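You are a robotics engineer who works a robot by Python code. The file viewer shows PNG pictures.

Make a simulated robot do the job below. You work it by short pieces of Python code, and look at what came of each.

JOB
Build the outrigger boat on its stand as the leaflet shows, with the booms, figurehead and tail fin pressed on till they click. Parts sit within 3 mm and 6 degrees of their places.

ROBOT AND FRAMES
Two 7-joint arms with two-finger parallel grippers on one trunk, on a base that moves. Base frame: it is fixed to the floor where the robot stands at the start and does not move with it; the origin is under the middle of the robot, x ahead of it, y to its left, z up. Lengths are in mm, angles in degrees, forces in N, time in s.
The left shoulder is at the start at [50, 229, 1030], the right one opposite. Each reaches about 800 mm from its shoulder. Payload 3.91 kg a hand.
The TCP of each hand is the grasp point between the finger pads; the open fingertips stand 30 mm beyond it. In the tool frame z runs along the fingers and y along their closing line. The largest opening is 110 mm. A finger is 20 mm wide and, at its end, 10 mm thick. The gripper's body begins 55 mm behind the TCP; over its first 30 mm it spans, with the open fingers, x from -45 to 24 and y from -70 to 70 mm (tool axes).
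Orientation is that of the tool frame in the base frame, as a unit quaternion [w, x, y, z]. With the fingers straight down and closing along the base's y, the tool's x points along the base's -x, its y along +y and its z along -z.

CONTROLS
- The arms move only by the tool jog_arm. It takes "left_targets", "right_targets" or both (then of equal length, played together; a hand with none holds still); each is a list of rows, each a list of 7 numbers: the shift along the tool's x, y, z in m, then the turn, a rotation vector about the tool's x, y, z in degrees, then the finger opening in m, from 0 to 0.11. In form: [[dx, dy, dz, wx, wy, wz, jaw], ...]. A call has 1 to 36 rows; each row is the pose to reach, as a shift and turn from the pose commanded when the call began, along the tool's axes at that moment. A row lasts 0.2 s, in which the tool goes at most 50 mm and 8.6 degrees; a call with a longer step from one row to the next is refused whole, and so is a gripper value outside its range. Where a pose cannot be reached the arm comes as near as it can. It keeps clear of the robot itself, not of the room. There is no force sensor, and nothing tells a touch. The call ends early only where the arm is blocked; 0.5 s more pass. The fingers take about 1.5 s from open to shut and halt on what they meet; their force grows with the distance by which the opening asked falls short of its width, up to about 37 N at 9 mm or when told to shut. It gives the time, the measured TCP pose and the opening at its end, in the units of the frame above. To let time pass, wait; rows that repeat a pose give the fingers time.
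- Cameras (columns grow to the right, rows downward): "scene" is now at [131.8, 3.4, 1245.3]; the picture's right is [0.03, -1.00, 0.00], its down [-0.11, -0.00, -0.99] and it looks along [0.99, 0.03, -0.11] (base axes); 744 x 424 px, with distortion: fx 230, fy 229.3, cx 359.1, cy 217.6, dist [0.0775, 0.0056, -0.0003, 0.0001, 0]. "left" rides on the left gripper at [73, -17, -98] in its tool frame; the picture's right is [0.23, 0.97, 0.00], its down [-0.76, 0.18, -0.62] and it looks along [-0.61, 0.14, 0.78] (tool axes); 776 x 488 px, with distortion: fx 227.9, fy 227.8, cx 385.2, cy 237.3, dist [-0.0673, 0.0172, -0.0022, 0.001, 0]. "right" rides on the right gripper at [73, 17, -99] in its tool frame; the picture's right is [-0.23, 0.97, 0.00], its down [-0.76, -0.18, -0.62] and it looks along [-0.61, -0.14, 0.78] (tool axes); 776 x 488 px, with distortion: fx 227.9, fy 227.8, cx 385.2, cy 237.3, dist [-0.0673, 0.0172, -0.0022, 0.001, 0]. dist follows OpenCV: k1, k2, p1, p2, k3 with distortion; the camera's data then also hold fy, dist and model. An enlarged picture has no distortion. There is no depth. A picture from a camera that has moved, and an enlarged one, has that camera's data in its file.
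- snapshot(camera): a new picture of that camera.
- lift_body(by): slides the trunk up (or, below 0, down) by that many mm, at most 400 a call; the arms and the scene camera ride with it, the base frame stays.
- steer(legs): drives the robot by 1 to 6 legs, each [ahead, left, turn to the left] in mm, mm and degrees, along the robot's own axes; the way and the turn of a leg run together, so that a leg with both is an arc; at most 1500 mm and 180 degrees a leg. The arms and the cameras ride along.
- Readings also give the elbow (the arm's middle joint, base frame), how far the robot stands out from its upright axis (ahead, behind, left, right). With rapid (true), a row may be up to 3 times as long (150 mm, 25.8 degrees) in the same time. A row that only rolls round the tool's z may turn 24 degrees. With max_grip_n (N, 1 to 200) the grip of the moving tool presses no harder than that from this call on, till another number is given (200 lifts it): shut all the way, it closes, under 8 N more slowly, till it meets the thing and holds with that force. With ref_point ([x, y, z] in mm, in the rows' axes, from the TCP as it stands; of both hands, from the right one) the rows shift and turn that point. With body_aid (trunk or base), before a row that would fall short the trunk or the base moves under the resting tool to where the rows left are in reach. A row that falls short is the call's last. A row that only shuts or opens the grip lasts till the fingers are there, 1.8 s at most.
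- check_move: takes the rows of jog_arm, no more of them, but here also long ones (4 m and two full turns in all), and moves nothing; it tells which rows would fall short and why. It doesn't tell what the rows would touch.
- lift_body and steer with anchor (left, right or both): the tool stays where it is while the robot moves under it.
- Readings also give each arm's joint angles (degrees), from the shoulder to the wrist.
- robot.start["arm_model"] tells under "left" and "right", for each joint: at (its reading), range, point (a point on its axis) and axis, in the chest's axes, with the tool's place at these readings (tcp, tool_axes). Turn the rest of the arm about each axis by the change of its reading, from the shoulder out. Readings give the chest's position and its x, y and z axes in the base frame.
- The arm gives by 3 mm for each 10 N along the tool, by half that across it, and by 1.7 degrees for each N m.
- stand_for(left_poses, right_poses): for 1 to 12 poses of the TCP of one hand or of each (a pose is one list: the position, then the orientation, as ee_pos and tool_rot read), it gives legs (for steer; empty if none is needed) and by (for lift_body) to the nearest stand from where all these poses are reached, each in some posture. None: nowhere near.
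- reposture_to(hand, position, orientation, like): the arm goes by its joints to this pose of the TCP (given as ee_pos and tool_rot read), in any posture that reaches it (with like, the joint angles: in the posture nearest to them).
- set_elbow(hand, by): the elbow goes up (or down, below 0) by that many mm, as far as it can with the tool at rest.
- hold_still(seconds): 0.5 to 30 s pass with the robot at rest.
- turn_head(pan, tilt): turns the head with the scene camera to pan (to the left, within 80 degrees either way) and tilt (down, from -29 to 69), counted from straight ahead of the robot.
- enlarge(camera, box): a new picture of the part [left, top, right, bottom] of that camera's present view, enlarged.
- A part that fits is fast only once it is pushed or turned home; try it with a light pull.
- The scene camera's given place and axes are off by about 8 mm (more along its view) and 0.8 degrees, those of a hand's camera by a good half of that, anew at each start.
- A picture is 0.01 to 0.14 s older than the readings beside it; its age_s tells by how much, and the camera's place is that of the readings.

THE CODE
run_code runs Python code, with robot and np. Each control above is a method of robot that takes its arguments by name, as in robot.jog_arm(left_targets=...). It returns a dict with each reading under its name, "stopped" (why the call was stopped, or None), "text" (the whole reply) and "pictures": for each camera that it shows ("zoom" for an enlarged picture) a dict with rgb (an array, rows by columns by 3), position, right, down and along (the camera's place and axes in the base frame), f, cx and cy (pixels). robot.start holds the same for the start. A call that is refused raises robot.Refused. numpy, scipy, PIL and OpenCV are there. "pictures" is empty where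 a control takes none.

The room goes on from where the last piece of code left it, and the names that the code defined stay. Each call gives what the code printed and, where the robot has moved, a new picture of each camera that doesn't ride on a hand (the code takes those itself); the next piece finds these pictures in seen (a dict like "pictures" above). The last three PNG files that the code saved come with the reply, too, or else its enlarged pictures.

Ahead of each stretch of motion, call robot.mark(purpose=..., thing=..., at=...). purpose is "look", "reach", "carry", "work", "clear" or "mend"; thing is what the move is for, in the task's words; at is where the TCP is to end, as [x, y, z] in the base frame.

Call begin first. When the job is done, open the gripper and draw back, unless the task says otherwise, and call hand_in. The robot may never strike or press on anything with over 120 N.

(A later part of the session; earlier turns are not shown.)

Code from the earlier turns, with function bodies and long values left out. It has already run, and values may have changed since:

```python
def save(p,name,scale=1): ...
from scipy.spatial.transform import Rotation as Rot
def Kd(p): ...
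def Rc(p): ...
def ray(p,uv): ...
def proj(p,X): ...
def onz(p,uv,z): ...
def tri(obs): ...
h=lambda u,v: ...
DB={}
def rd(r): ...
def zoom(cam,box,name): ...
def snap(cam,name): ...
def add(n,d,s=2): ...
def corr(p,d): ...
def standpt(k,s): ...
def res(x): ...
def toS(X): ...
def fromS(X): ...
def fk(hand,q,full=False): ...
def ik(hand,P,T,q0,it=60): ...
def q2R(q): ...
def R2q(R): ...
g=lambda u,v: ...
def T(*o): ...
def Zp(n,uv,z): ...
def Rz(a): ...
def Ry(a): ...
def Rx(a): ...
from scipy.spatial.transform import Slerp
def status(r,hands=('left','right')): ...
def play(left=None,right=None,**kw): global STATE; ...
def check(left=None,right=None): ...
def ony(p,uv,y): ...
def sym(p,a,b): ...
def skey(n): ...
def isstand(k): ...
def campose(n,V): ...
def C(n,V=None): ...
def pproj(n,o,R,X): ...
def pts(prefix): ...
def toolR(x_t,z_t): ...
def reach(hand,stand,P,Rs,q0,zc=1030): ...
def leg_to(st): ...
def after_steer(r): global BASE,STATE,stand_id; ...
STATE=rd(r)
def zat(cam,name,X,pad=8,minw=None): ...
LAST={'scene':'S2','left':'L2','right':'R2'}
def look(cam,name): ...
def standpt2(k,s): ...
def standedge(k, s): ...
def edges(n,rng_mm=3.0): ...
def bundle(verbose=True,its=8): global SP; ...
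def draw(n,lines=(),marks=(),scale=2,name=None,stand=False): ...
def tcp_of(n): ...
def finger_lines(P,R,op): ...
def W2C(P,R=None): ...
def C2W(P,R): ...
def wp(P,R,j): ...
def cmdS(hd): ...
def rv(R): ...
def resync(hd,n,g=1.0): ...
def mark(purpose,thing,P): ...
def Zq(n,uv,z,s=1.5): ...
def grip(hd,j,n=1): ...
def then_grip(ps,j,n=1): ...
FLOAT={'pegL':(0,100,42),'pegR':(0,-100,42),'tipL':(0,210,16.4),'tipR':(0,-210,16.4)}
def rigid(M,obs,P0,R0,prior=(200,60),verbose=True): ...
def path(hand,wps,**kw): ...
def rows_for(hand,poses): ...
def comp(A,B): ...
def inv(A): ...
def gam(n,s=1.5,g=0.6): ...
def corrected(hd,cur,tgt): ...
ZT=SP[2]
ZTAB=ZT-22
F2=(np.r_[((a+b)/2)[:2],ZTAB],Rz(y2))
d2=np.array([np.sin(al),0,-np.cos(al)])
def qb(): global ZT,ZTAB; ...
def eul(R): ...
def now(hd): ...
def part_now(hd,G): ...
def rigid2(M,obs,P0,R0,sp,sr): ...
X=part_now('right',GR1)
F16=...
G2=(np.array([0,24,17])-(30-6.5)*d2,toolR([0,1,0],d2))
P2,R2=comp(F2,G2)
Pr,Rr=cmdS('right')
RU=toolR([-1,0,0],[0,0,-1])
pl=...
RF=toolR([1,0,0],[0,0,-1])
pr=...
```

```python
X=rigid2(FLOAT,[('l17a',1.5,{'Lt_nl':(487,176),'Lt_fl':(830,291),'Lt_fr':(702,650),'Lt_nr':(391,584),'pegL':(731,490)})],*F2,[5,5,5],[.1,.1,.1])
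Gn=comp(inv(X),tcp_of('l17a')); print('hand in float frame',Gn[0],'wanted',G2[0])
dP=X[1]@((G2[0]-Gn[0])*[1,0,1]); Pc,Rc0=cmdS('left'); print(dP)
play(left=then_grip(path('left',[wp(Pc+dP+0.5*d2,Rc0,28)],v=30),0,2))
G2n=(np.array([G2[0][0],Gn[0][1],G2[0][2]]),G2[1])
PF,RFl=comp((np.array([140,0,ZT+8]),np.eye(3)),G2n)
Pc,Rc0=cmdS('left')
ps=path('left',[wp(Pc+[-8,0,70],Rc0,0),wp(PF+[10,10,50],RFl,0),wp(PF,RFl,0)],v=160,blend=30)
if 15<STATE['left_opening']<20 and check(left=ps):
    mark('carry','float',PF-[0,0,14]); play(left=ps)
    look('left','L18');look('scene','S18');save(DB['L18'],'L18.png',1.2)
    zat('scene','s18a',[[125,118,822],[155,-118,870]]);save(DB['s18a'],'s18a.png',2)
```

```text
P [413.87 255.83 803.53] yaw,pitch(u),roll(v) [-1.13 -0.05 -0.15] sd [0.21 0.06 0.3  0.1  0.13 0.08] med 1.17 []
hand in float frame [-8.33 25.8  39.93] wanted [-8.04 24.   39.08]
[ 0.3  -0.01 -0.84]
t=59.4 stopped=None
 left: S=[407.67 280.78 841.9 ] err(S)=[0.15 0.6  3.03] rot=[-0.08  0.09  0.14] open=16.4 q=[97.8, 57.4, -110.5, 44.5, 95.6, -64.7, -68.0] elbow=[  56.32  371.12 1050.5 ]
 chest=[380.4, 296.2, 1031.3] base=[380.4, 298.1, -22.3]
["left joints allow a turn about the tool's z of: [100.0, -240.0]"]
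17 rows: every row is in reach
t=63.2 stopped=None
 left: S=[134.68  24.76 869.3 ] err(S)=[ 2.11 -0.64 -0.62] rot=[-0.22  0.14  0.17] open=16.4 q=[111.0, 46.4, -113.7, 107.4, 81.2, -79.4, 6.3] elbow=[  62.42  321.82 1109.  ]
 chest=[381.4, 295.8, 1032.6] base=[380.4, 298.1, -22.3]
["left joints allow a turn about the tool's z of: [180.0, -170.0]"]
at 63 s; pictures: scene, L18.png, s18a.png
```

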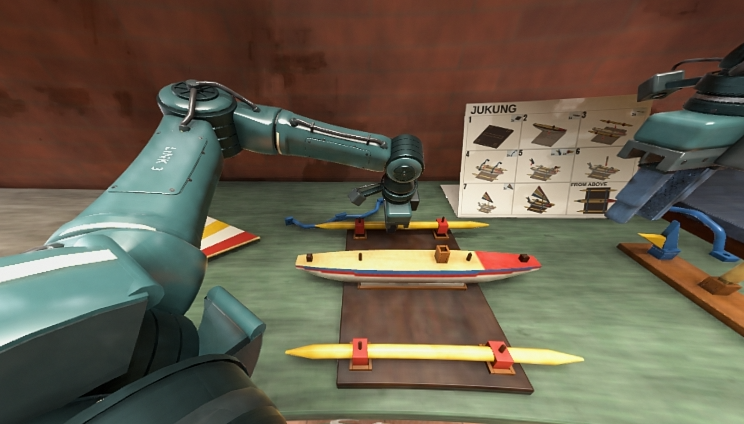

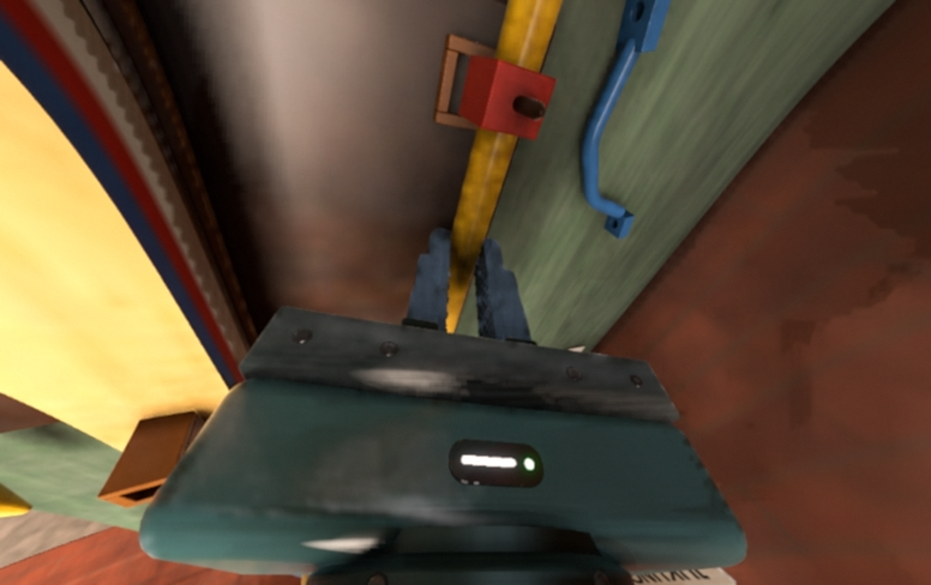

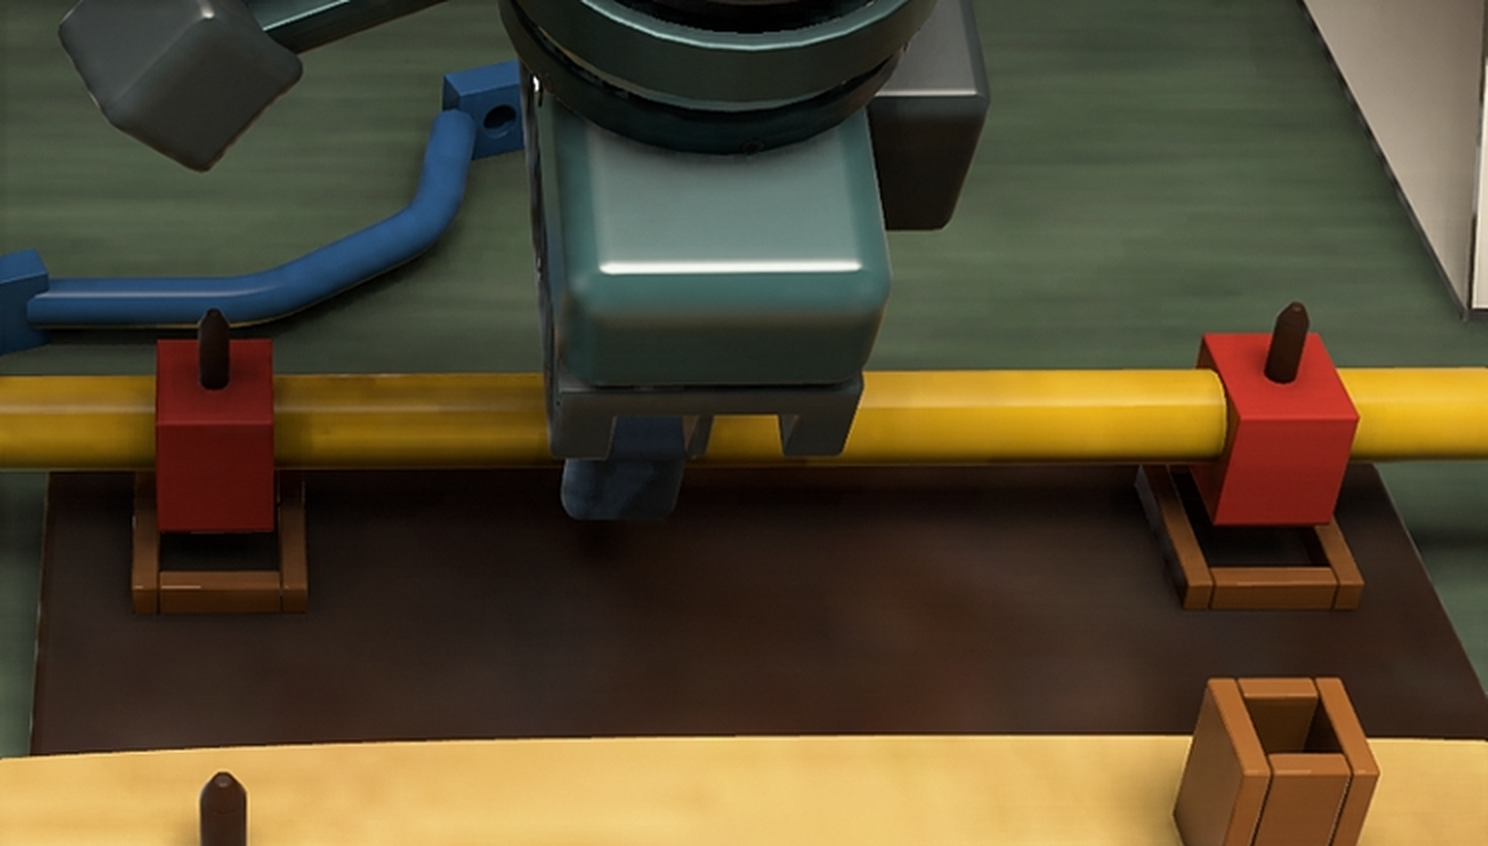

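```python
zoom('left',[335,20,495,120],'l18a');save(DB['l18a'],'l18a.png',1.5)
zoom('left',[440,0,640,215],'l18b');save(DB['l18b'],'l18b.png',1.5)
zat('scene','s18b',[[-160,112,822],[-125,-118,850]]);print(edges('s18b'),edges('s18a'),edges('l18a'))
```

```text
3 2 1
at 63 s; pictures: l18a.png, l18b.png
```

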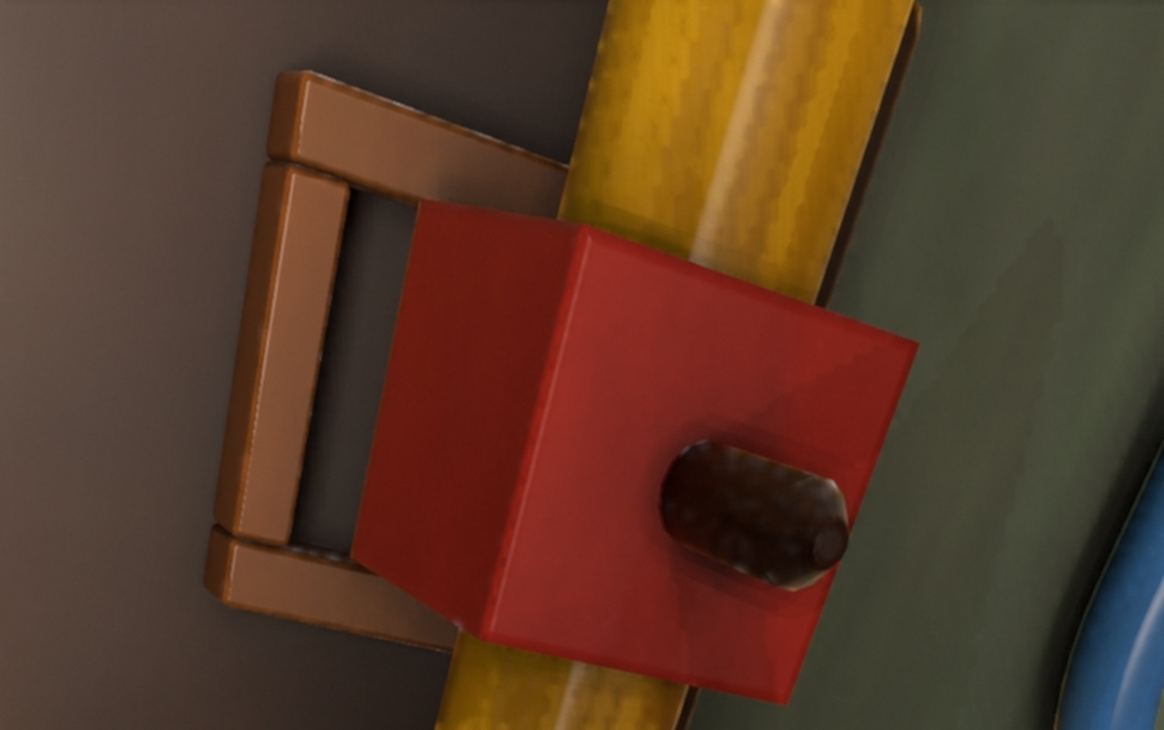

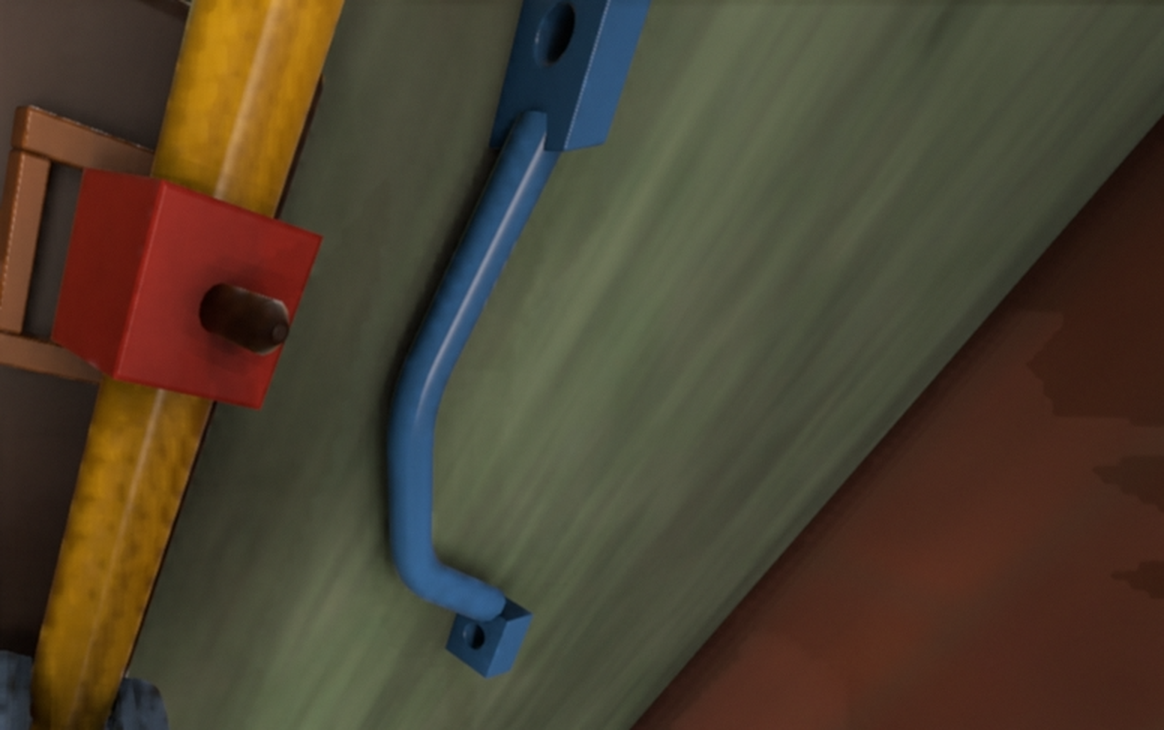

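```python
SIG={'scene':(0.6,0.1),'left':(0.9,0.15),'right':(0.9,0.15)}
add('l18a',{'FL.nl':(306,70),'FL.nr':(223,604)},1.5);add('s18a',{'FL.nl':(132,589),'FL.nr':(308,588),'FR.nl':(1188,586),'FR.nr':(1364,585)})
add('r17b',{'NL.fl':(276,568),'NR.fl':(819,541),'NR.fr':(912,537)},1.5); qb()
O18=[('l18a',1.5,{'Lt_nl':(583,224),'Lt_fl':(919,343),'Lt_fr':(789,705),'Lt_nr':(482,640),'pegL':(828,545)}),('s18a',2,{'pegL':(213,313),'Lt_fl':(158,340),'Lt_fr':(272,339),'Lt_nl':(155,424),'Lt_nr':(275,423),'pegR':(1296,306),'Rt_fl':(1204,334),'Rt_fr':(1318,334),'Rt_nl':(1241,418),'Rt_nr':(1359,417)})]
T18=tcp_of('L18');E=comp(T18,inv(G2n));print('expected',E[0],eul(E[1]))
F18=rigid2(FLOAT,O18,*E,[3,3,3],[1,1,1]); G2m=comp(inv(F18),T18); resync('left','L18',0)
```

```text
med res 0.25 stand [805.84 278.87 823.03  13.2  139.82  99.74  37.08  33.08  43.
expected [141.18  -0.83 830.59] [ 0.18 -0.16  0.22]
P [142.23   0.52 830.39] yaw,pitch(u),roll(v) [0.23 0.01 0.47] sd [0.19 0.04 0.15 0.07 0.22 0.07] med 0.64 []
left seen [133.22  25.06 869.64] minus cmd [ 1.29 -0.55 -0.28] [-0.16  0.22  0.18]
at 63 s; pictures: none, as the robot has not moved
```

```python
A=corrected('left',F18,(np.array([139.8,0,ZT+2.0]),np.eye(3)))
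play(left=path('left',[wp(*A,0)],v=15))
look('left','L19');look('scene','S19')
zoom('left',[335,20,495,120],'l19a');save(DB['l19a'],'l19a.png',1.5)
zat('scene','s19a',[[125,118,822],[155,-118,870]]);save(DB['s19a'],'s19a.png',2)
```

```text
t=64.4 stopped=None
 left: S=[130.3   24.94 864.3 ] err(S)=[ 0.08 -0.   -0.17] rot=[-0.27  0.2  -0.09] open=16.4 q=[110.5, 46.5, -113.9, 108.6, 80.0, -79.1, 7.4] elbow=[  61.82  322.02 1103.7 ]
 chest=[381.3, 295.8, 1032.6] base=[380.4, 298.1, -22.3]
["left joints allow a turn about the tool's z of: [180.0, -160.0]"]
at 64 s; pictures: scene, l19a.png, s19a.png
```

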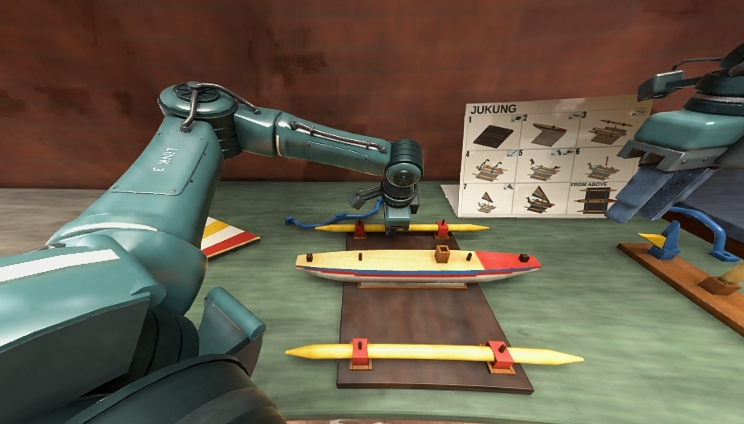

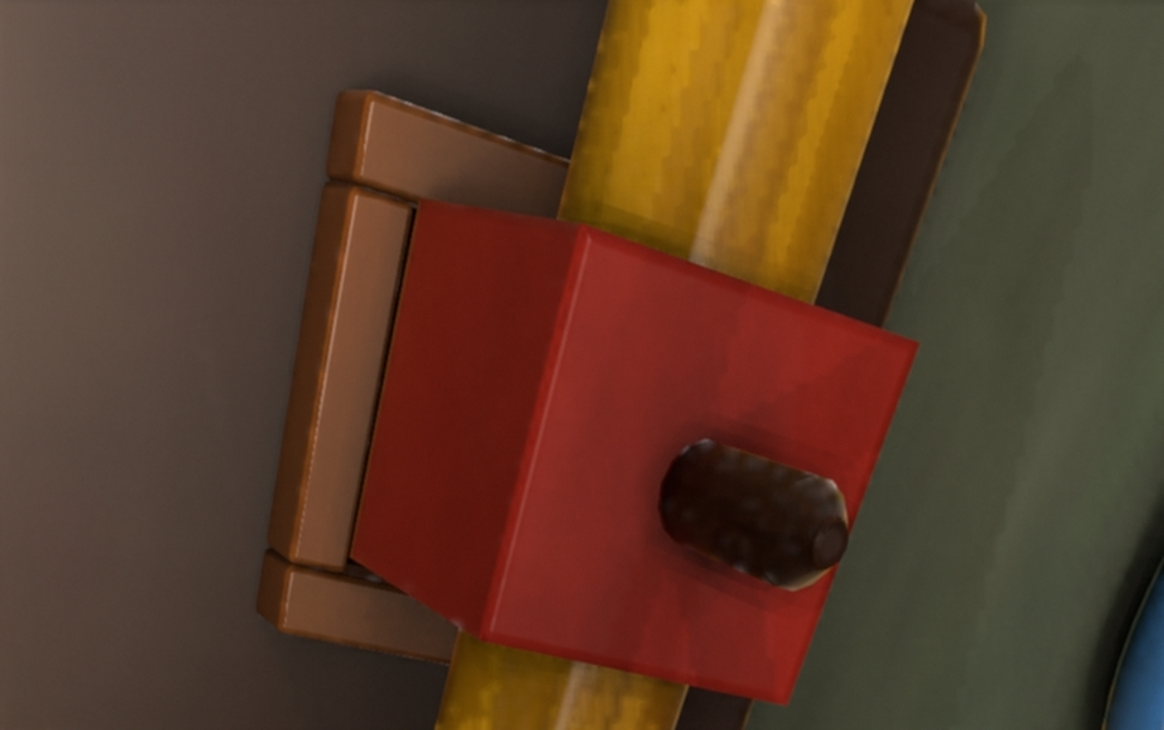

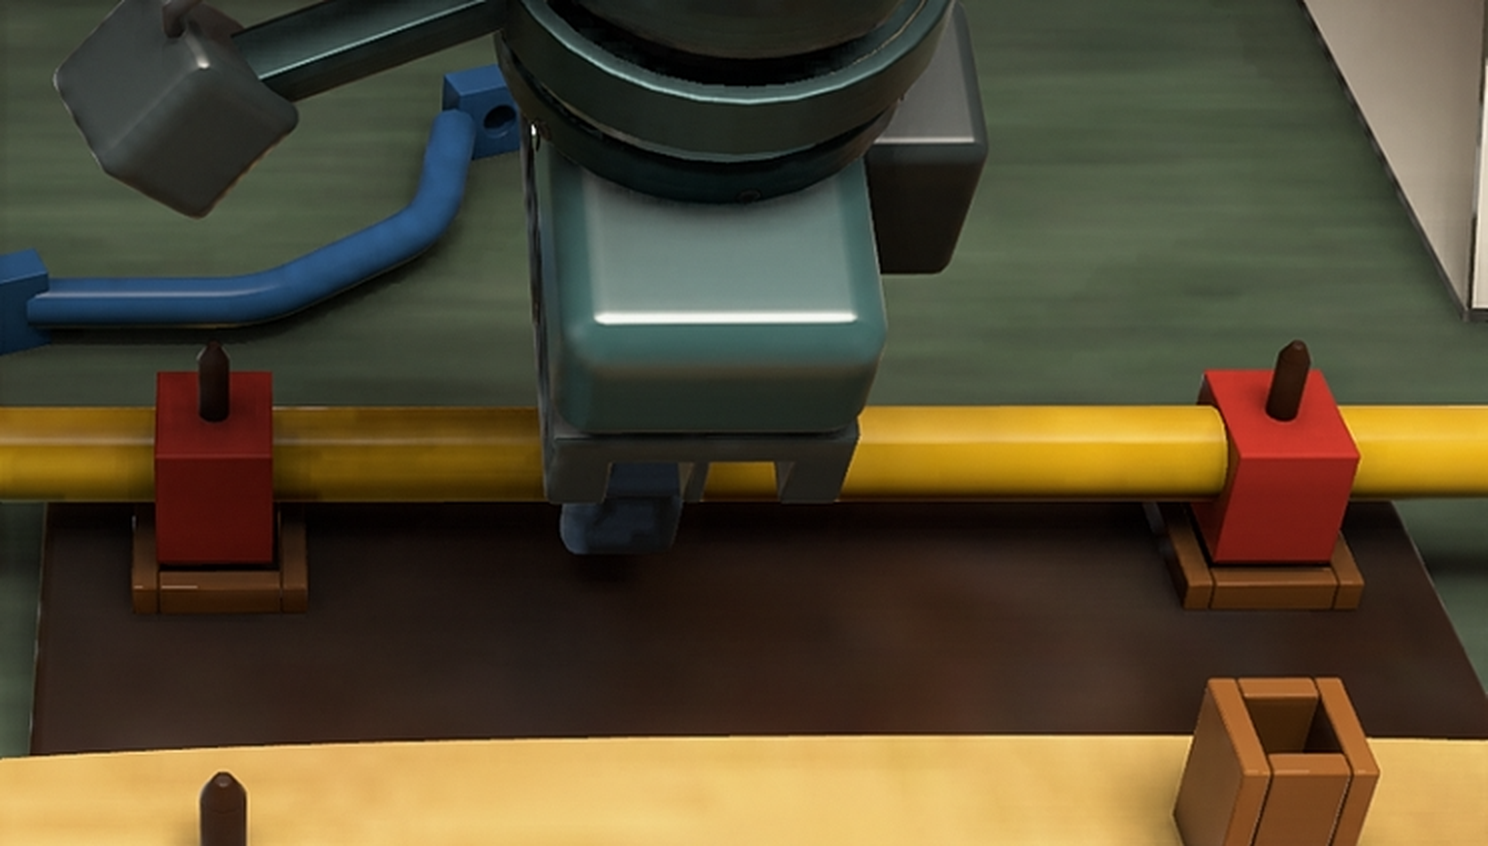

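```python
add('l19a',{'FL.nl':(369,89),'FL.nr':(279,631)},1.5);add('s19a',{'FL.nl':(132,589),'FL.nr':(308,588),'FR.nl':(1188,586),'FR.nr':(1364,585)});edges('s19a');qb()
O19=[('l19a',1.5,O18[0][2]),('s19a',2,{'pegL':(213,345),'Lt_fl':(158,372),'Lt_fr':(272,372),'Lt_nl':(154,457),'Lt_nr':(274,457),'pegR':(1298,345),'Rt_fl':(1205,370),'Rt_fr':(1320,370),'Rt_nl':(1242,457),'Rt_nr':(1359,457)})]
F19=rigid2(FLOAT,O19,*comp(tcp_of('L19'),inv(G2m)),[3,3,3],[1,1,1])
if abs(F19[0][0]-139.8)<1.6 and abs(F19[0][1])<1.6:
    A=corrected('left',F19,(np.array([139.8,0,ZT+1]),np.eye(3)));B=corrected('left',F19,(np.array([139.8,0,ZT-7]),np.eye(3)))
    play(left=path('left',[wp(*A,0)],v=5,ease=False)+[wp(A[0]+(B[0]-A[0])*t,B[1],0) for t in(.25,.6,.9,1)])
    look('left','L20');look('scene','S20');zat('scene','s20a',[[125,118,822],[155,-118,870]]);save(DB['s20a'],'s20a.png',2)
```

```text
med res 0.25 stand [805.73 278.9  823.25  13.21 139.8   99.73  37.07  33.08  43.
P [138.3    0.48 825.58] yaw,pitch(u),roll(v) [-0.16 -0.07  0.05] sd [0.2  0.05 0.16 0.08 0.23 0.08] med 0.9 []
t=66.0 stopped=None
 left: S=[131.56  25.01 855.8 ] err(S)=[-0.15  0.69  0.63] rot=[ 0.04  0.18 -0.1 ] open=16.4 q=[109.5, 46.2, -114.3, 108.1, 79.1, -78.6, 7.6] elbow=[  66.88  318.86 1101.3 ]
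 chest=[381.3, 295.8, 1032.7] base=[380.4, 298.1, -22.3]
["left joints allow a turn about the tool's z of: [180.0, -160.0]"]
at 66 s; pictures: scene, s20a.png
```

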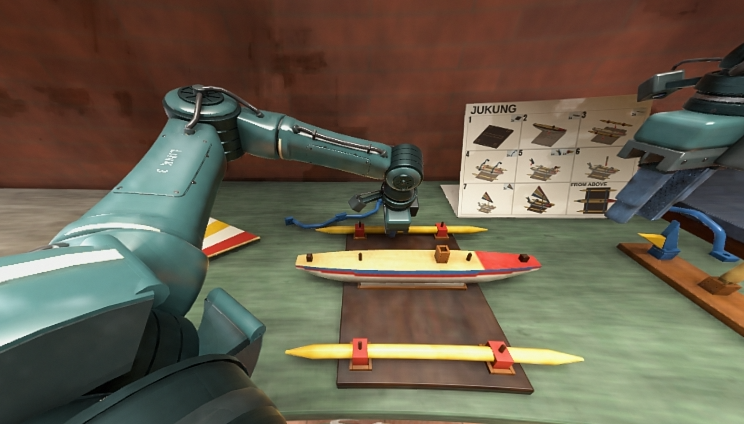

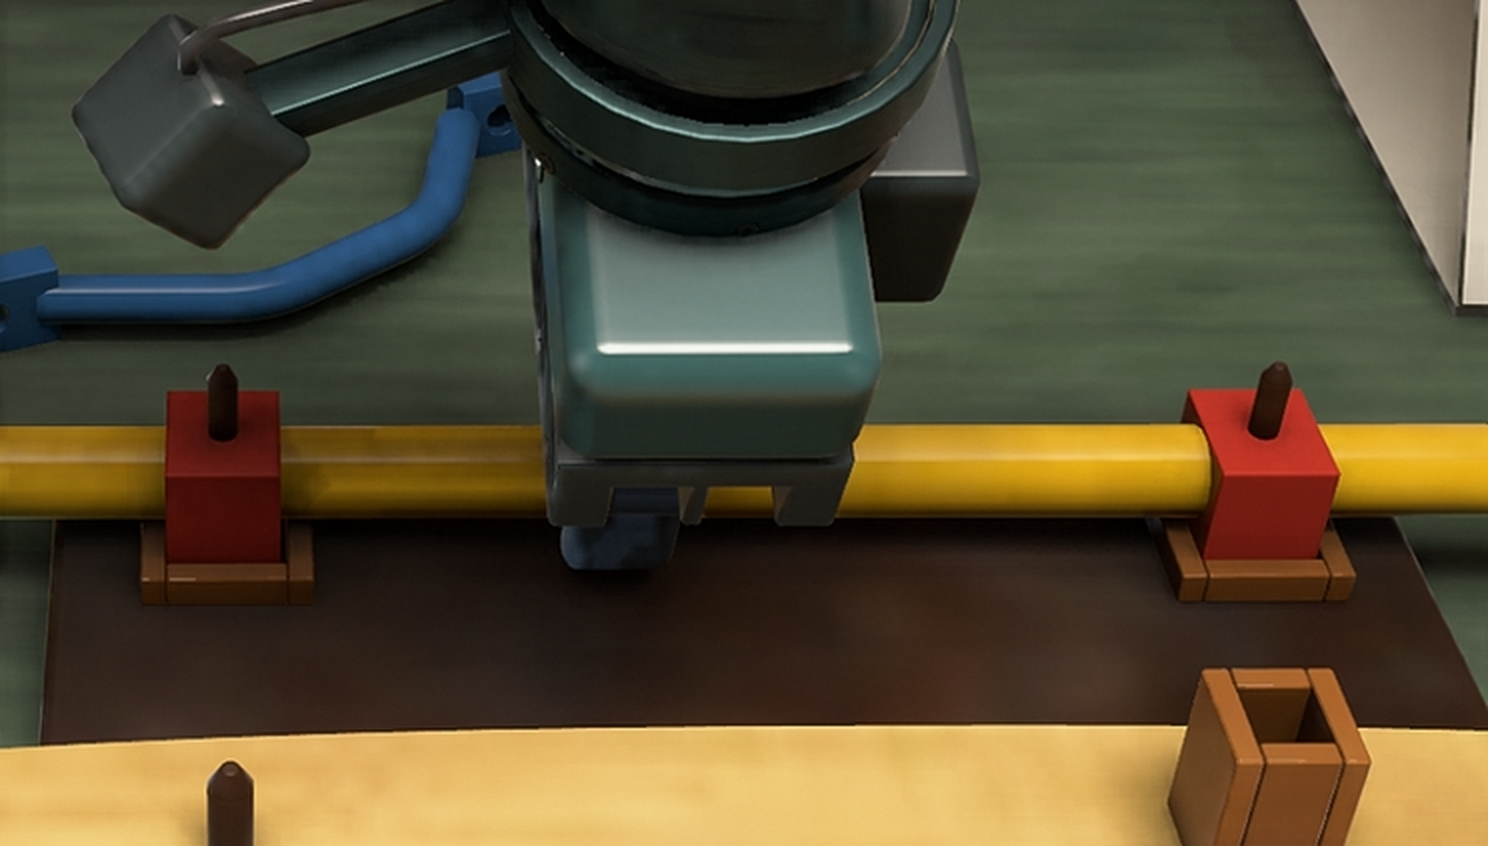

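```python
zz=ZTAB+19.6
c=[Zq('l11b',uv,zz) for uv in[(677,265),(767,283),(644,611),(567,594)]]; print([np.linalg.norm(c[i]-c[(i+1)%4]).round(1) for i in range(4)],np.linalg.norm(Zq('l11a',(730,574),zz)-Zq('l11a',(678,567),zz)))
print('tube dia',np.linalg.norm(Zq('l11a',(486,250),ZTAB+9.8)-Zq('l11a',(556,250),ZTAB+9.8)))
BP=(np.array([260.3,166.7,ZTAB+9.8]),Rz(21)@Ry(-90))
s_,c_=np.sin(np.radians(15.5)),np.cos(np.radians(15.5)); tb=np.array([0,c_,s_]); nb=np.array([0,-s_,c_]); al=np.radians(8)
zb=-np.array([1,0,0])*np.cos(al)-nb*np.sin(al); GB=(np.array([0,-82,49.8])-(30-5.5)*zb,toolR(tb,zb))
PB,RB=comp(BP,GB); print(PB,RB)
Pc,Rc0=cmdS('left'); mark('clear','float',Pc-45*Rc0[:,2]); play(left=grip('left',28))
ps=path('left',[wp(Pc-40*Rc0[:,2]+[5,0,0],Rc0,28),wp(PB-65*RB[:,2],RB,22),wp(PB-30*RB[:,2],RB,22)],blend=22,v=150)
if check(left=ps):
    mark('reach','boom',PB); play(left=ps); look('left','L21');look('scene','S21')
    zoom('left',[290,0,590,290],'l21a');save(DB['l21a'],'l21a.png',2)
    zat('scene','s21a',[[125,118,822],[155,-118,870]]);save(DB['s21a'],'s21a.png',1.5)
```

```text
[np.float64(10.3), np.float64(31.5), np.float64(10.2), np.float64(31.1)] 9.529702968316764
tube dia 10.71089410913783
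[240.45  70.27 835.31] [[-0.59  0.8   0.11]
 [ 0.8   0.59  0.08]
 [ 0.    0.14 -0.99]]
t=66.5 stopped=None
 left: S=[131.99  25.53 855.3 ] err(S)=[0.27 1.21 0.13] rot=[0.12 0.1  0.01] open=28.5 q=[109.5, 46.4, -114.4, 108.3, 78.9, -78.5, 7.7] elbow=[  59.98  323.15 1098.1 ]
 chest=[381.3, 295.8, 1032.6] base=[380.4, 298.1, -22.3]
["left joints allow a turn about the tool's z of: [180.0, -160.0]"]
10 rows: every row is in reach
t=68.9 stopped=None
 left: S=[238.13  69.44 865.1 ] err(S)=[-0.09  1.99  0.08] rot=[ 0.01 -0.13  0.13] open=21.5 q=[106.1, 45.1, -112.4, 76.3, 95.7, -83.8, 11.0] elbow=[  64.46  308.54 1089.3 ]
 chest=[381.3, 295.8, 1032.1] base=[380.4, 298.1, -22.3]
["left joints allow a turn about the tool's z of: [180.0, -160.0]"]
at 69 s; pictures: scene, l21a.png, s21a.png
```

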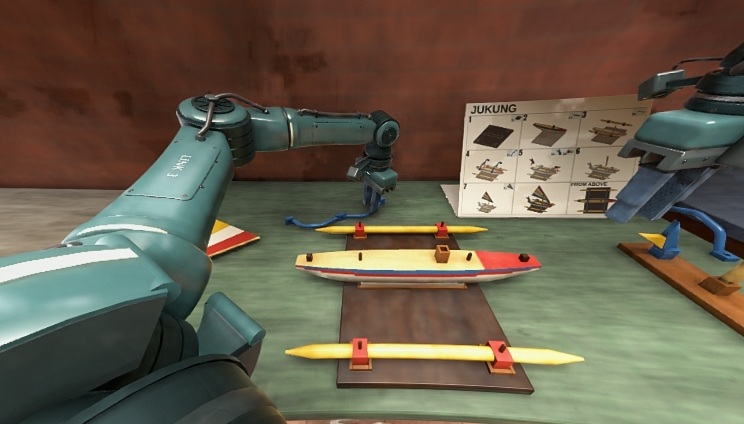

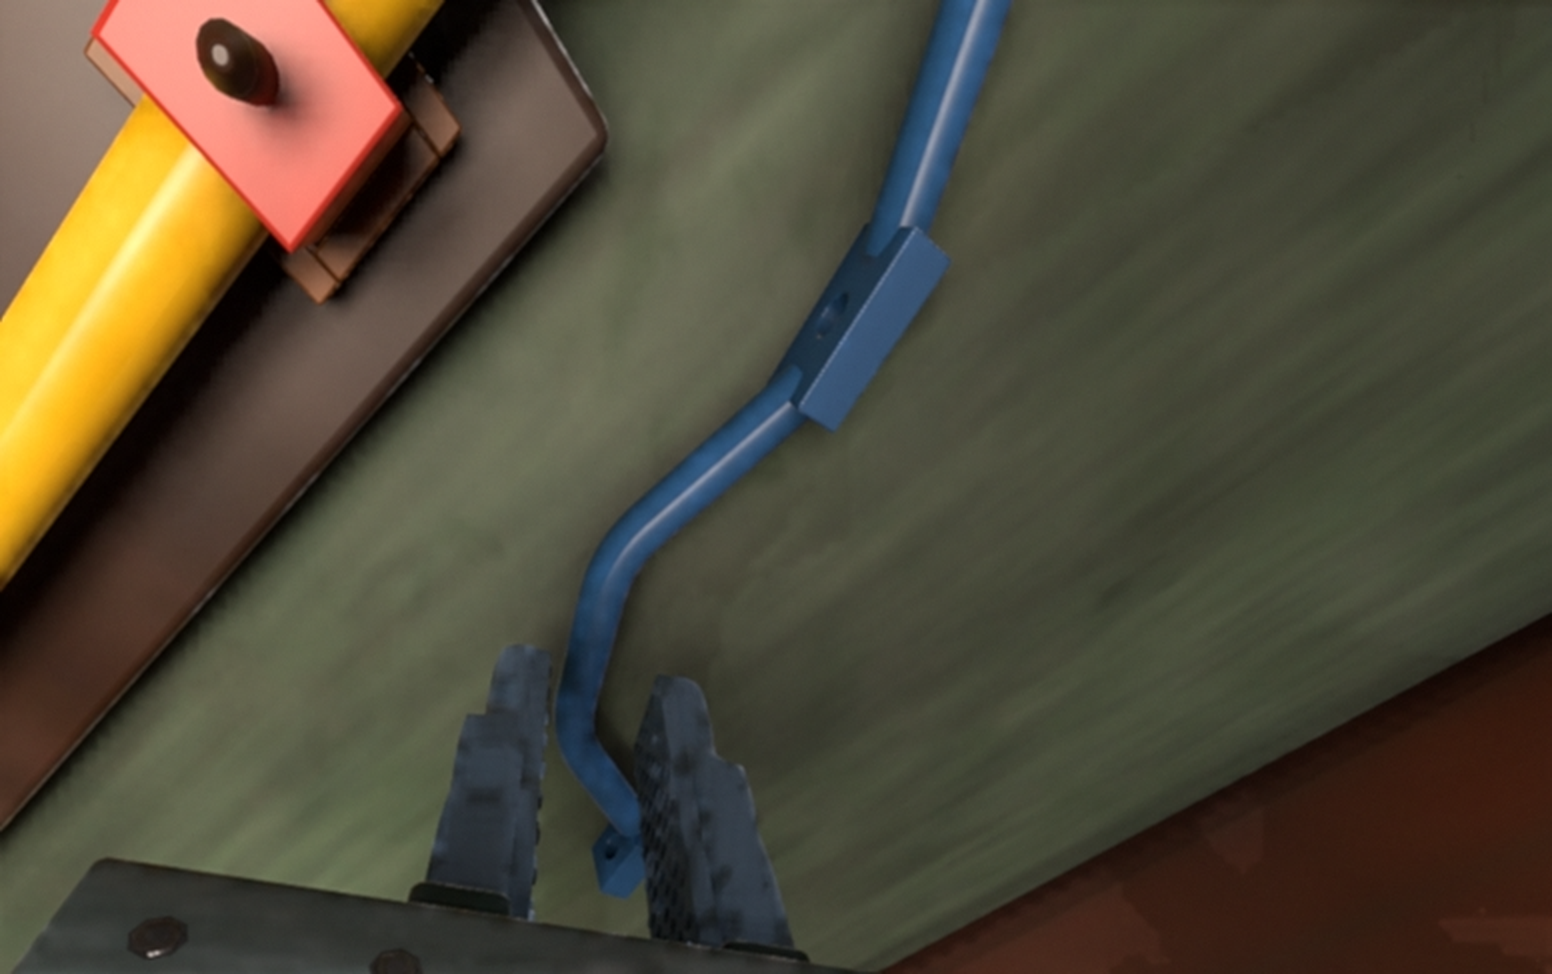

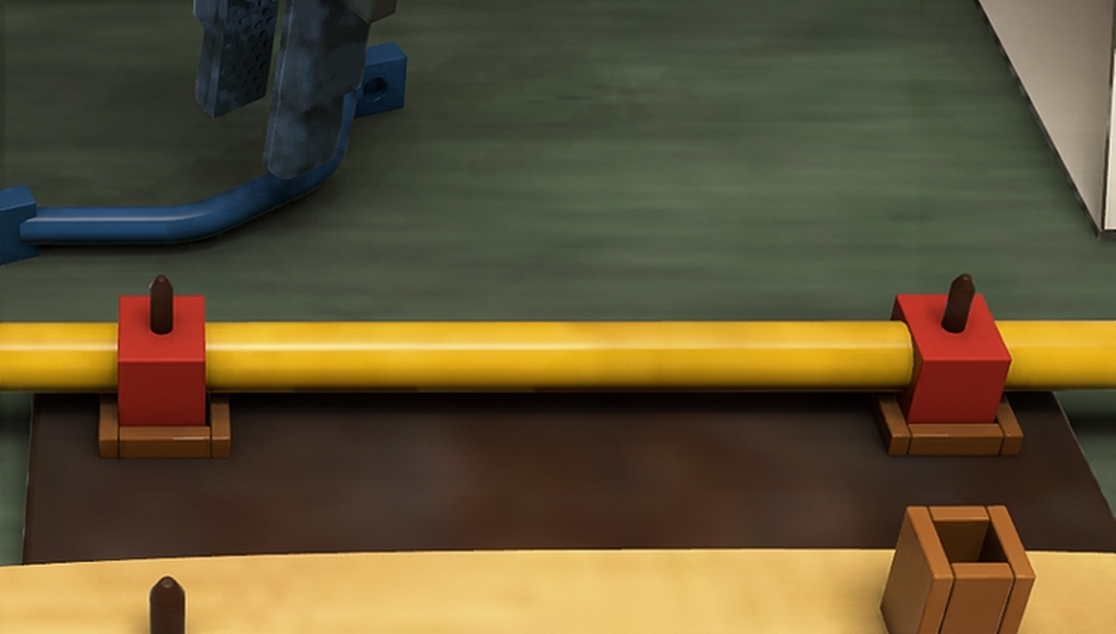

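```python
BOOM={'holeC':(0,0,44),'holeL':(0,140,10),'holeR':(0,-140,10),'underC':(0,0,34),'underL':(0,140,0),'underR':(0,-140,0)}
for s,y0 in(('L',140),('R',-140)):
    for a,x in(('f',1),('n',-1)):
        for b,y in(('l',1),('r',-1)):
            BOOM[f'{s}t_{a}{b}']=(9.9*x,y0+10.9*y,10);BOOM[f'{s}b_{a}{b}']=(9.9*x,y0+10.9*y,0)
            BOOM[f'Ct_{a}{b}']=(9.9*x,15.9*y,44);BOOM[f'Cb_{a}{b}']=(9.9*x,15.9*y,34)
add('l21a',{'FL.fr':(323,303),'FL.fl':(460,133)});add('s21a',{'FL.nl':(99,440),'FL.nr':(231,439),'FR.nl':(891,437),'FR.nr':(1023,436)},1.5);qb()
BP=rigid(BOOM,[('l21a',2,{'Ct_fl':(915,226),'Cb_fl':(950,260),'Cb_fr':(834,431),'Ct_fr':(801,412),'holeC':(832,314),'holeR':(610,851),'Rt_fr':(605,893),'Rb_fr':(628,898)}),('s21a',1.5,{'holeR':(376,88),'Rt_fr':(406,57),'Rt_nr':(404,106),'Rb_fr':(393,43)}),
 ('s11c',2,{'holeL':(131,456),'holeC':(617,419),'Lt_fl':(88,441),'Lt_nl':(100,491)}),('l18b',1.5,{'holeC':(554,33),'holeR':(473,636),'Ct_fr':(564,151),'Cb_fr':(605,144),'Rt_fr':(487,677),'Rb_fl':(531,614)})],BP[0]+[2,0,0],BP[1])
print(ZTAB+9.9)
for uv in[(601,600),(588,650),(579,700)]: A=Zq('l21a',uv,BP[0][2],2); print(BP[1].T@(A-BP[0]))
resync('left','L21',0)
```

```text
med res 0.25 stand [805.92 278.84 823.11  13.19 139.83  99.74  37.07  33.08  43.
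P [263.15 167.2  809.74] yaw,pitch(u),roll(v) [ 20.09  -0.07 -89.68] sd [0.28 0.09 0.29 0.18 0.39 0.11] med 1.24 [(('l21a', 'Ct_fr'), 3.5), (('l21a', 'holeR'), 3.9), (('l21a', 'Rt_fr'), 2.9), (('l18b', 'Rt_fr'), 2.0), (('l18b', 'Rb_fl'), 2.9)]
811.0071802460446
[ -0.4  -71.34  54.59]
[ -0.39 -84.36  50.79]
[ -0.38 -98.23  45.64]
left seen [236.81  68.2  867.11] minus cmd [-0.18  0.26  2.09] [-0.    0.03  0.05]
at 69 s; pictures: none, as the robot has not moved
```

```python
s_,c_=np.sin(np.radians(17)),np.cos(np.radians(17)); tb=np.array([0,c_,s_]); nb=np.array([0,-s_,c_]); al=np.radians(3)
zb=-np.array([1,0,0])*np.cos(al)-nb*np.sin(al); GB=(np.array([0,-84,50.8])-(30-6)*zb,toolR(tb,zb))
PB,RB=comp(BP,GB); print(PB)
GBR=(np.array([0,0,34+1.8+30]),toolR([0,-1,0],[0,0,-1]))
Rh=Rz(62)@Ry(-45); BH=(np.array([-30,-110,985.])-Rh@[0,0,39],Rh)
PL,RL=comp(BH,GB); PR,RR=comp(BH,GBR); print(PL,PR)
BPL=(np.array([0,-100,ZT-6+26]),Rz(90)); PP,RP=comp(BPL,GBR); print(PP,RP)
sl=Slerp([0,1],Rot.from_matrix([RB,RL]))
lp=[wp(PB,RB,0),wp(PB+[0,0,110],RB,0),wp([140,-40,1000],sl(0.5).as_matrix(),0),wp(PL,RL,0)]
rp=[wp(PR-55*RR[:,2],RR,34),wp(PR,RR,34)]
check(left=path('left',lp),right=path('right',rp))
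check(right=path('right',rp+[wp(PP+[0,0,60],RP,0),wp(PP,RP,0)]))
A=corrected('left',tcp_of('L21'),(PB,RB))
play(left=path('left',[wp(A[0]+[0,0,0.8],A[1],22)],v=50))
look('left','L22');zoom('left',[330,30,530,270],'l22a');save(DB['l22a'],'l22a.png',2)
```

```text
[243.41  70.18 834.1 ]
[  48.13 -142.76 1011.14] [ -38.9  -126.73 1003.95]
[   0.   -100.    908.91] [[ 1. -0.  0.]
 [-0. -1.  0.]
 [ 0.  0. -1.]]
14 rows: every row is in reach
20 rows: every row is in reach
t=70.4 stopped=None
 left: S=[246.17  70.95 832.3 ] err(S)=[ 1.69  1.48 -0.53] rot=[-0.16 -0.06  0.05] open=21.5 q=[101.0, 45.7, -110.6, 71.9, 98.7, -80.6, 6.7] elbow=[  71.36  311.5  1068.  ]
 chest=[381.4, 295.9, 1032.1] base=[380.4, 298.1, -22.3]
["left joints allow a turn about the tool's z of: [180.0, -170.0]"]
at 70 s; pictures: scene, l22a.png
```

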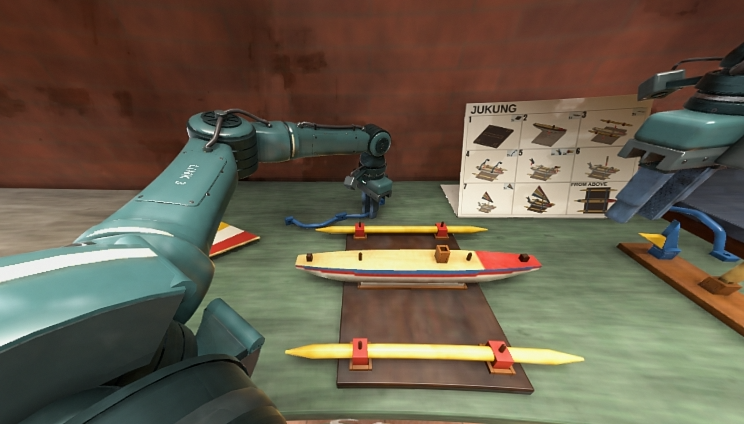

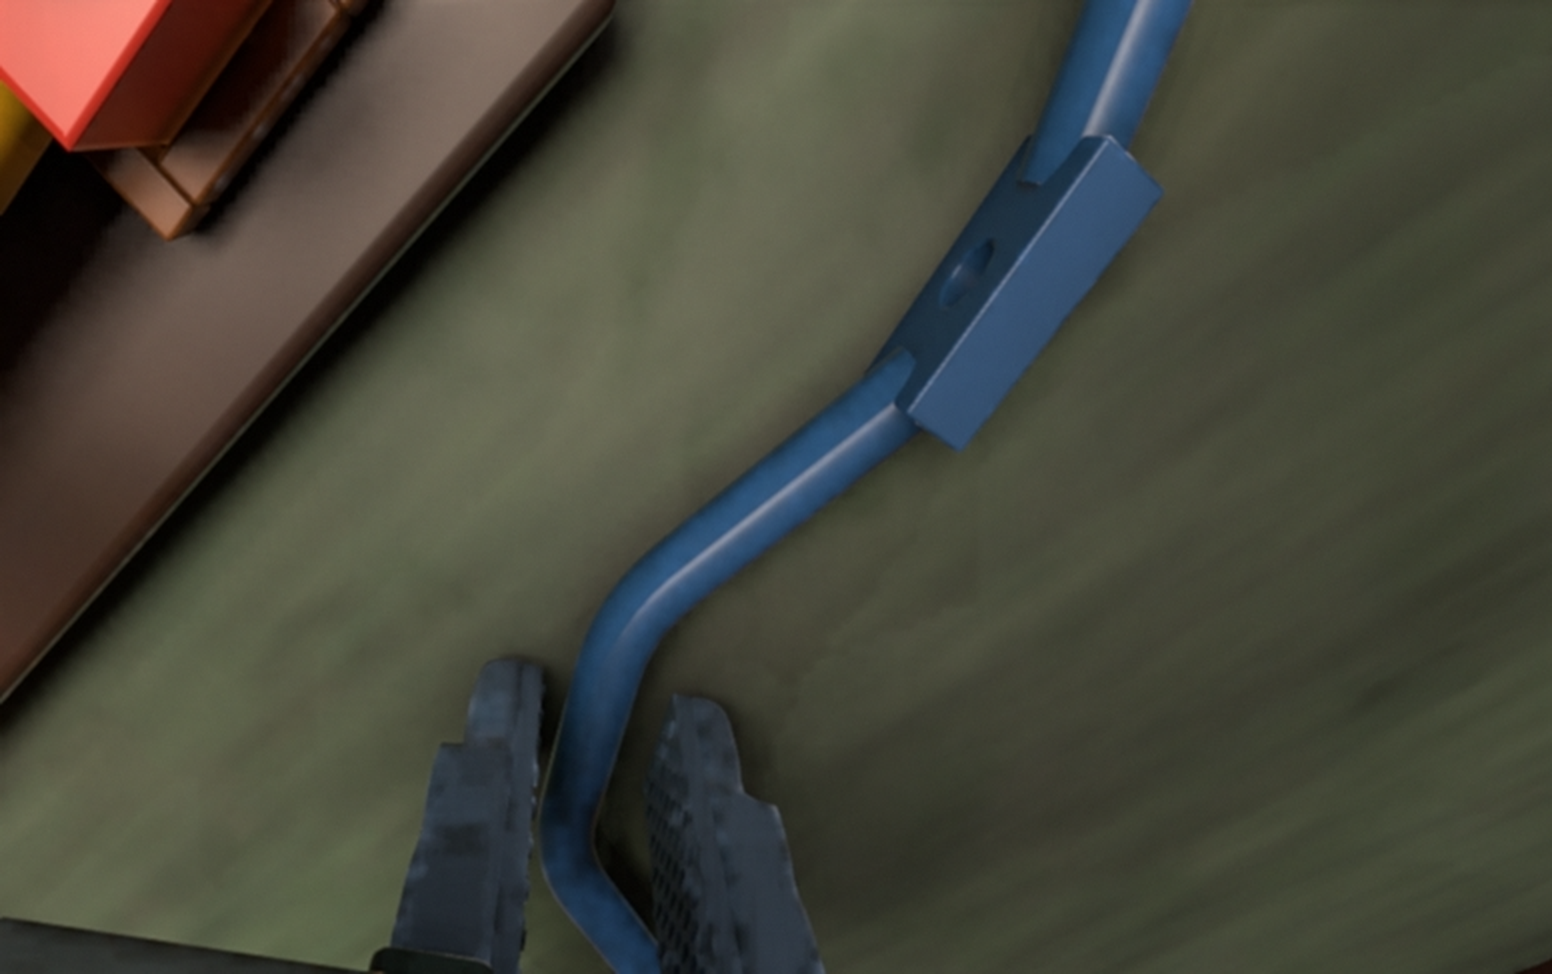

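```python
play(left=grip('left',0,2))
Pc,Rc0=cmdS('left')
ps=path('left',[wp(Pc+[0,0,115],Rc0,0),wp([150,-30,1000],sl(0.45).as_matrix(),0),wp(PL,RL,0)],v=130,w=28,blend=35)
pr=path('right',[wp(PR-45*RR[:,2],RR,34)],v=45,w=16); print(len(ps),len(pr))
if 7<STATE['left_opening']<13 and check(left=ps,right=pr):
    mark('mend','boom',PL); play(left=ps,right=pr)
    look('left','L23');look('scene','S23');look('right','R23')
    save(DB['L23'],'L23.png',1.5);save(DB['R23'],'R23.png',1.5)
```

```text
t=71.4 stopped=None
 left: S=[245.7   71.57 833.3 ] err(S)=[1.22 2.11 0.47] rot=[-0.16 -0.06  0.05] open=9.5 q=[100.9, 45.7, -110.6, 71.8, 98.7, -80.6, 6.6] elbow=[  73.11  311.5  1067.2 ]
 chest=[381.3, 295.8, 1032.1] base=[380.4, 298.1, -22.3]
["left joints allow a turn about the tool's z of: [180.0, -170.0]"]
18 21
21 rows: every row is in reach
t=76.0 stopped=None
 left: S=[  52.03 -142.06 1013.6 ] err(S)=[3.07 0.85 2.46] rot=[0.23 0.22 0.08] open=9.5 q=[109.2, 35.7, -96.4, 84.1, 131.1, -62.9, 67.5] elbow=[  62.92  260.17 1121.3 ]
 right: S=[ -54.06 -155.61 1036.9 ] err(S)=[-1.05 -0.73  1.13] rot=[ 0.16 -0.03  0.18] open=34.0 q=[128.4, 31.7, -117.3, 94.6, -20.8, 54.4, 31.2] elbow=[-409.71 -349.56 1195.6 ]
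 chest=[381.6, 296.9, 1031.8] base=[380.4, 298.1, -22.3]
["left joints allow a turn about the tool's z of: [250.0, -120.0]", "right joints allow a turn about the tool's z of: [170.0, -230.0]"]
at 76 s; pictures: scene, L23.png, R23.png
```

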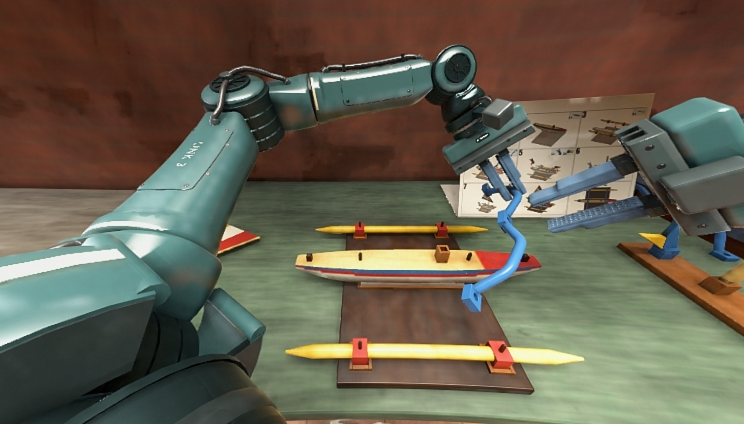

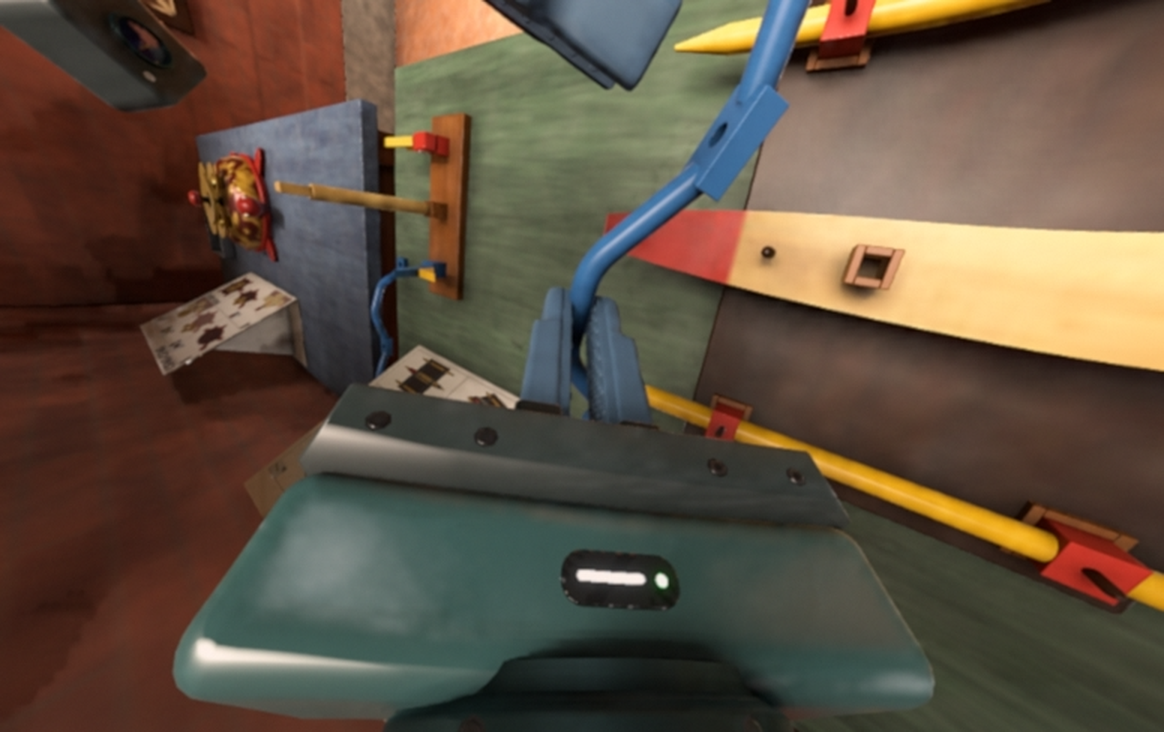

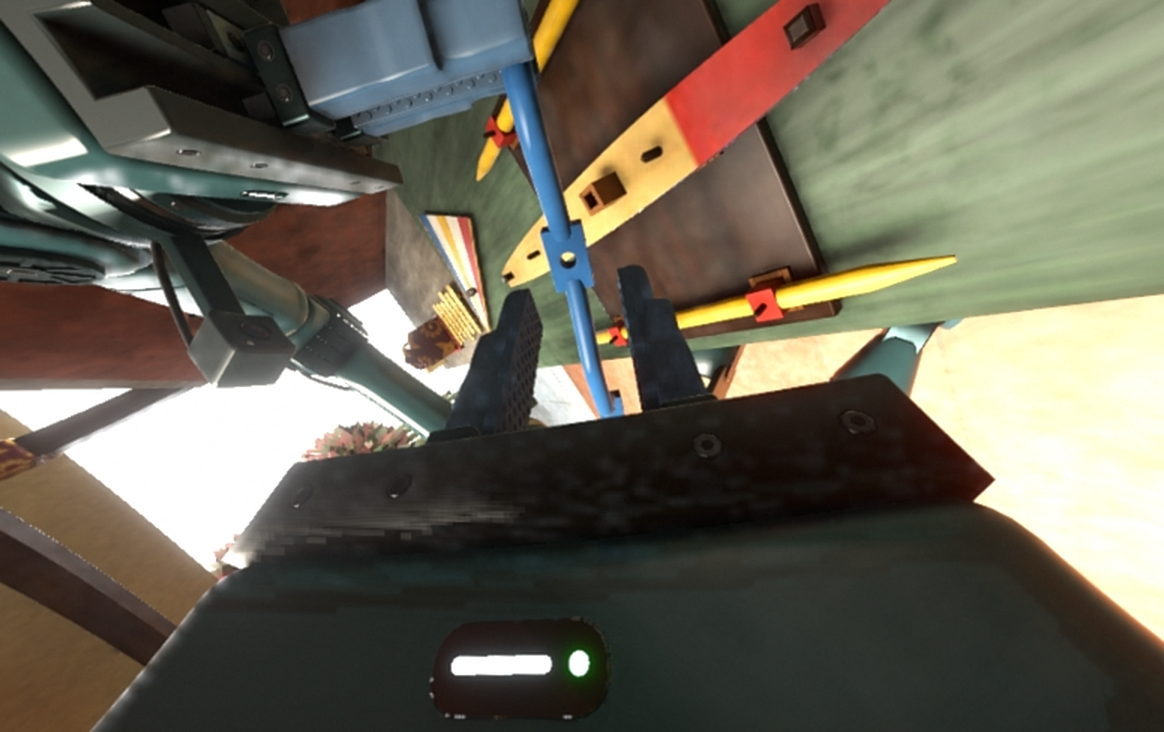

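```python
zoom('right',[315,130,445,212],'r23a');zoom('left',[420,45,570,139],'l23a');zoom('scene',[410,175,590,320],'s23a')
zat('right','r23s',[[-160,-120,822],[-120,-80,850]],minw=130);zat('left','l23s',[[-160,-120,822],[-120,-80,850]],minw=130);zat('left','l23t',[[160,-120,822],[120,-80,850]],minw=130);zat('scene','s23b',[[-160,112,822],[-125,-118,850]])
print([edges(n) for n in['r23s','l23s','l23t','s23b']])
zoom('left',[170,60,350,260],'l23h')
save(DB['r23a'],'r23a.png',1.5);save(DB['l23a'],'l23a.png',1.5);save(DB['s23a'],'s23a.png',2)
```

```text
[0, 0, 0, 3]
at 76 s; pictures: r23a.png, l23a.png, s23a.png
```

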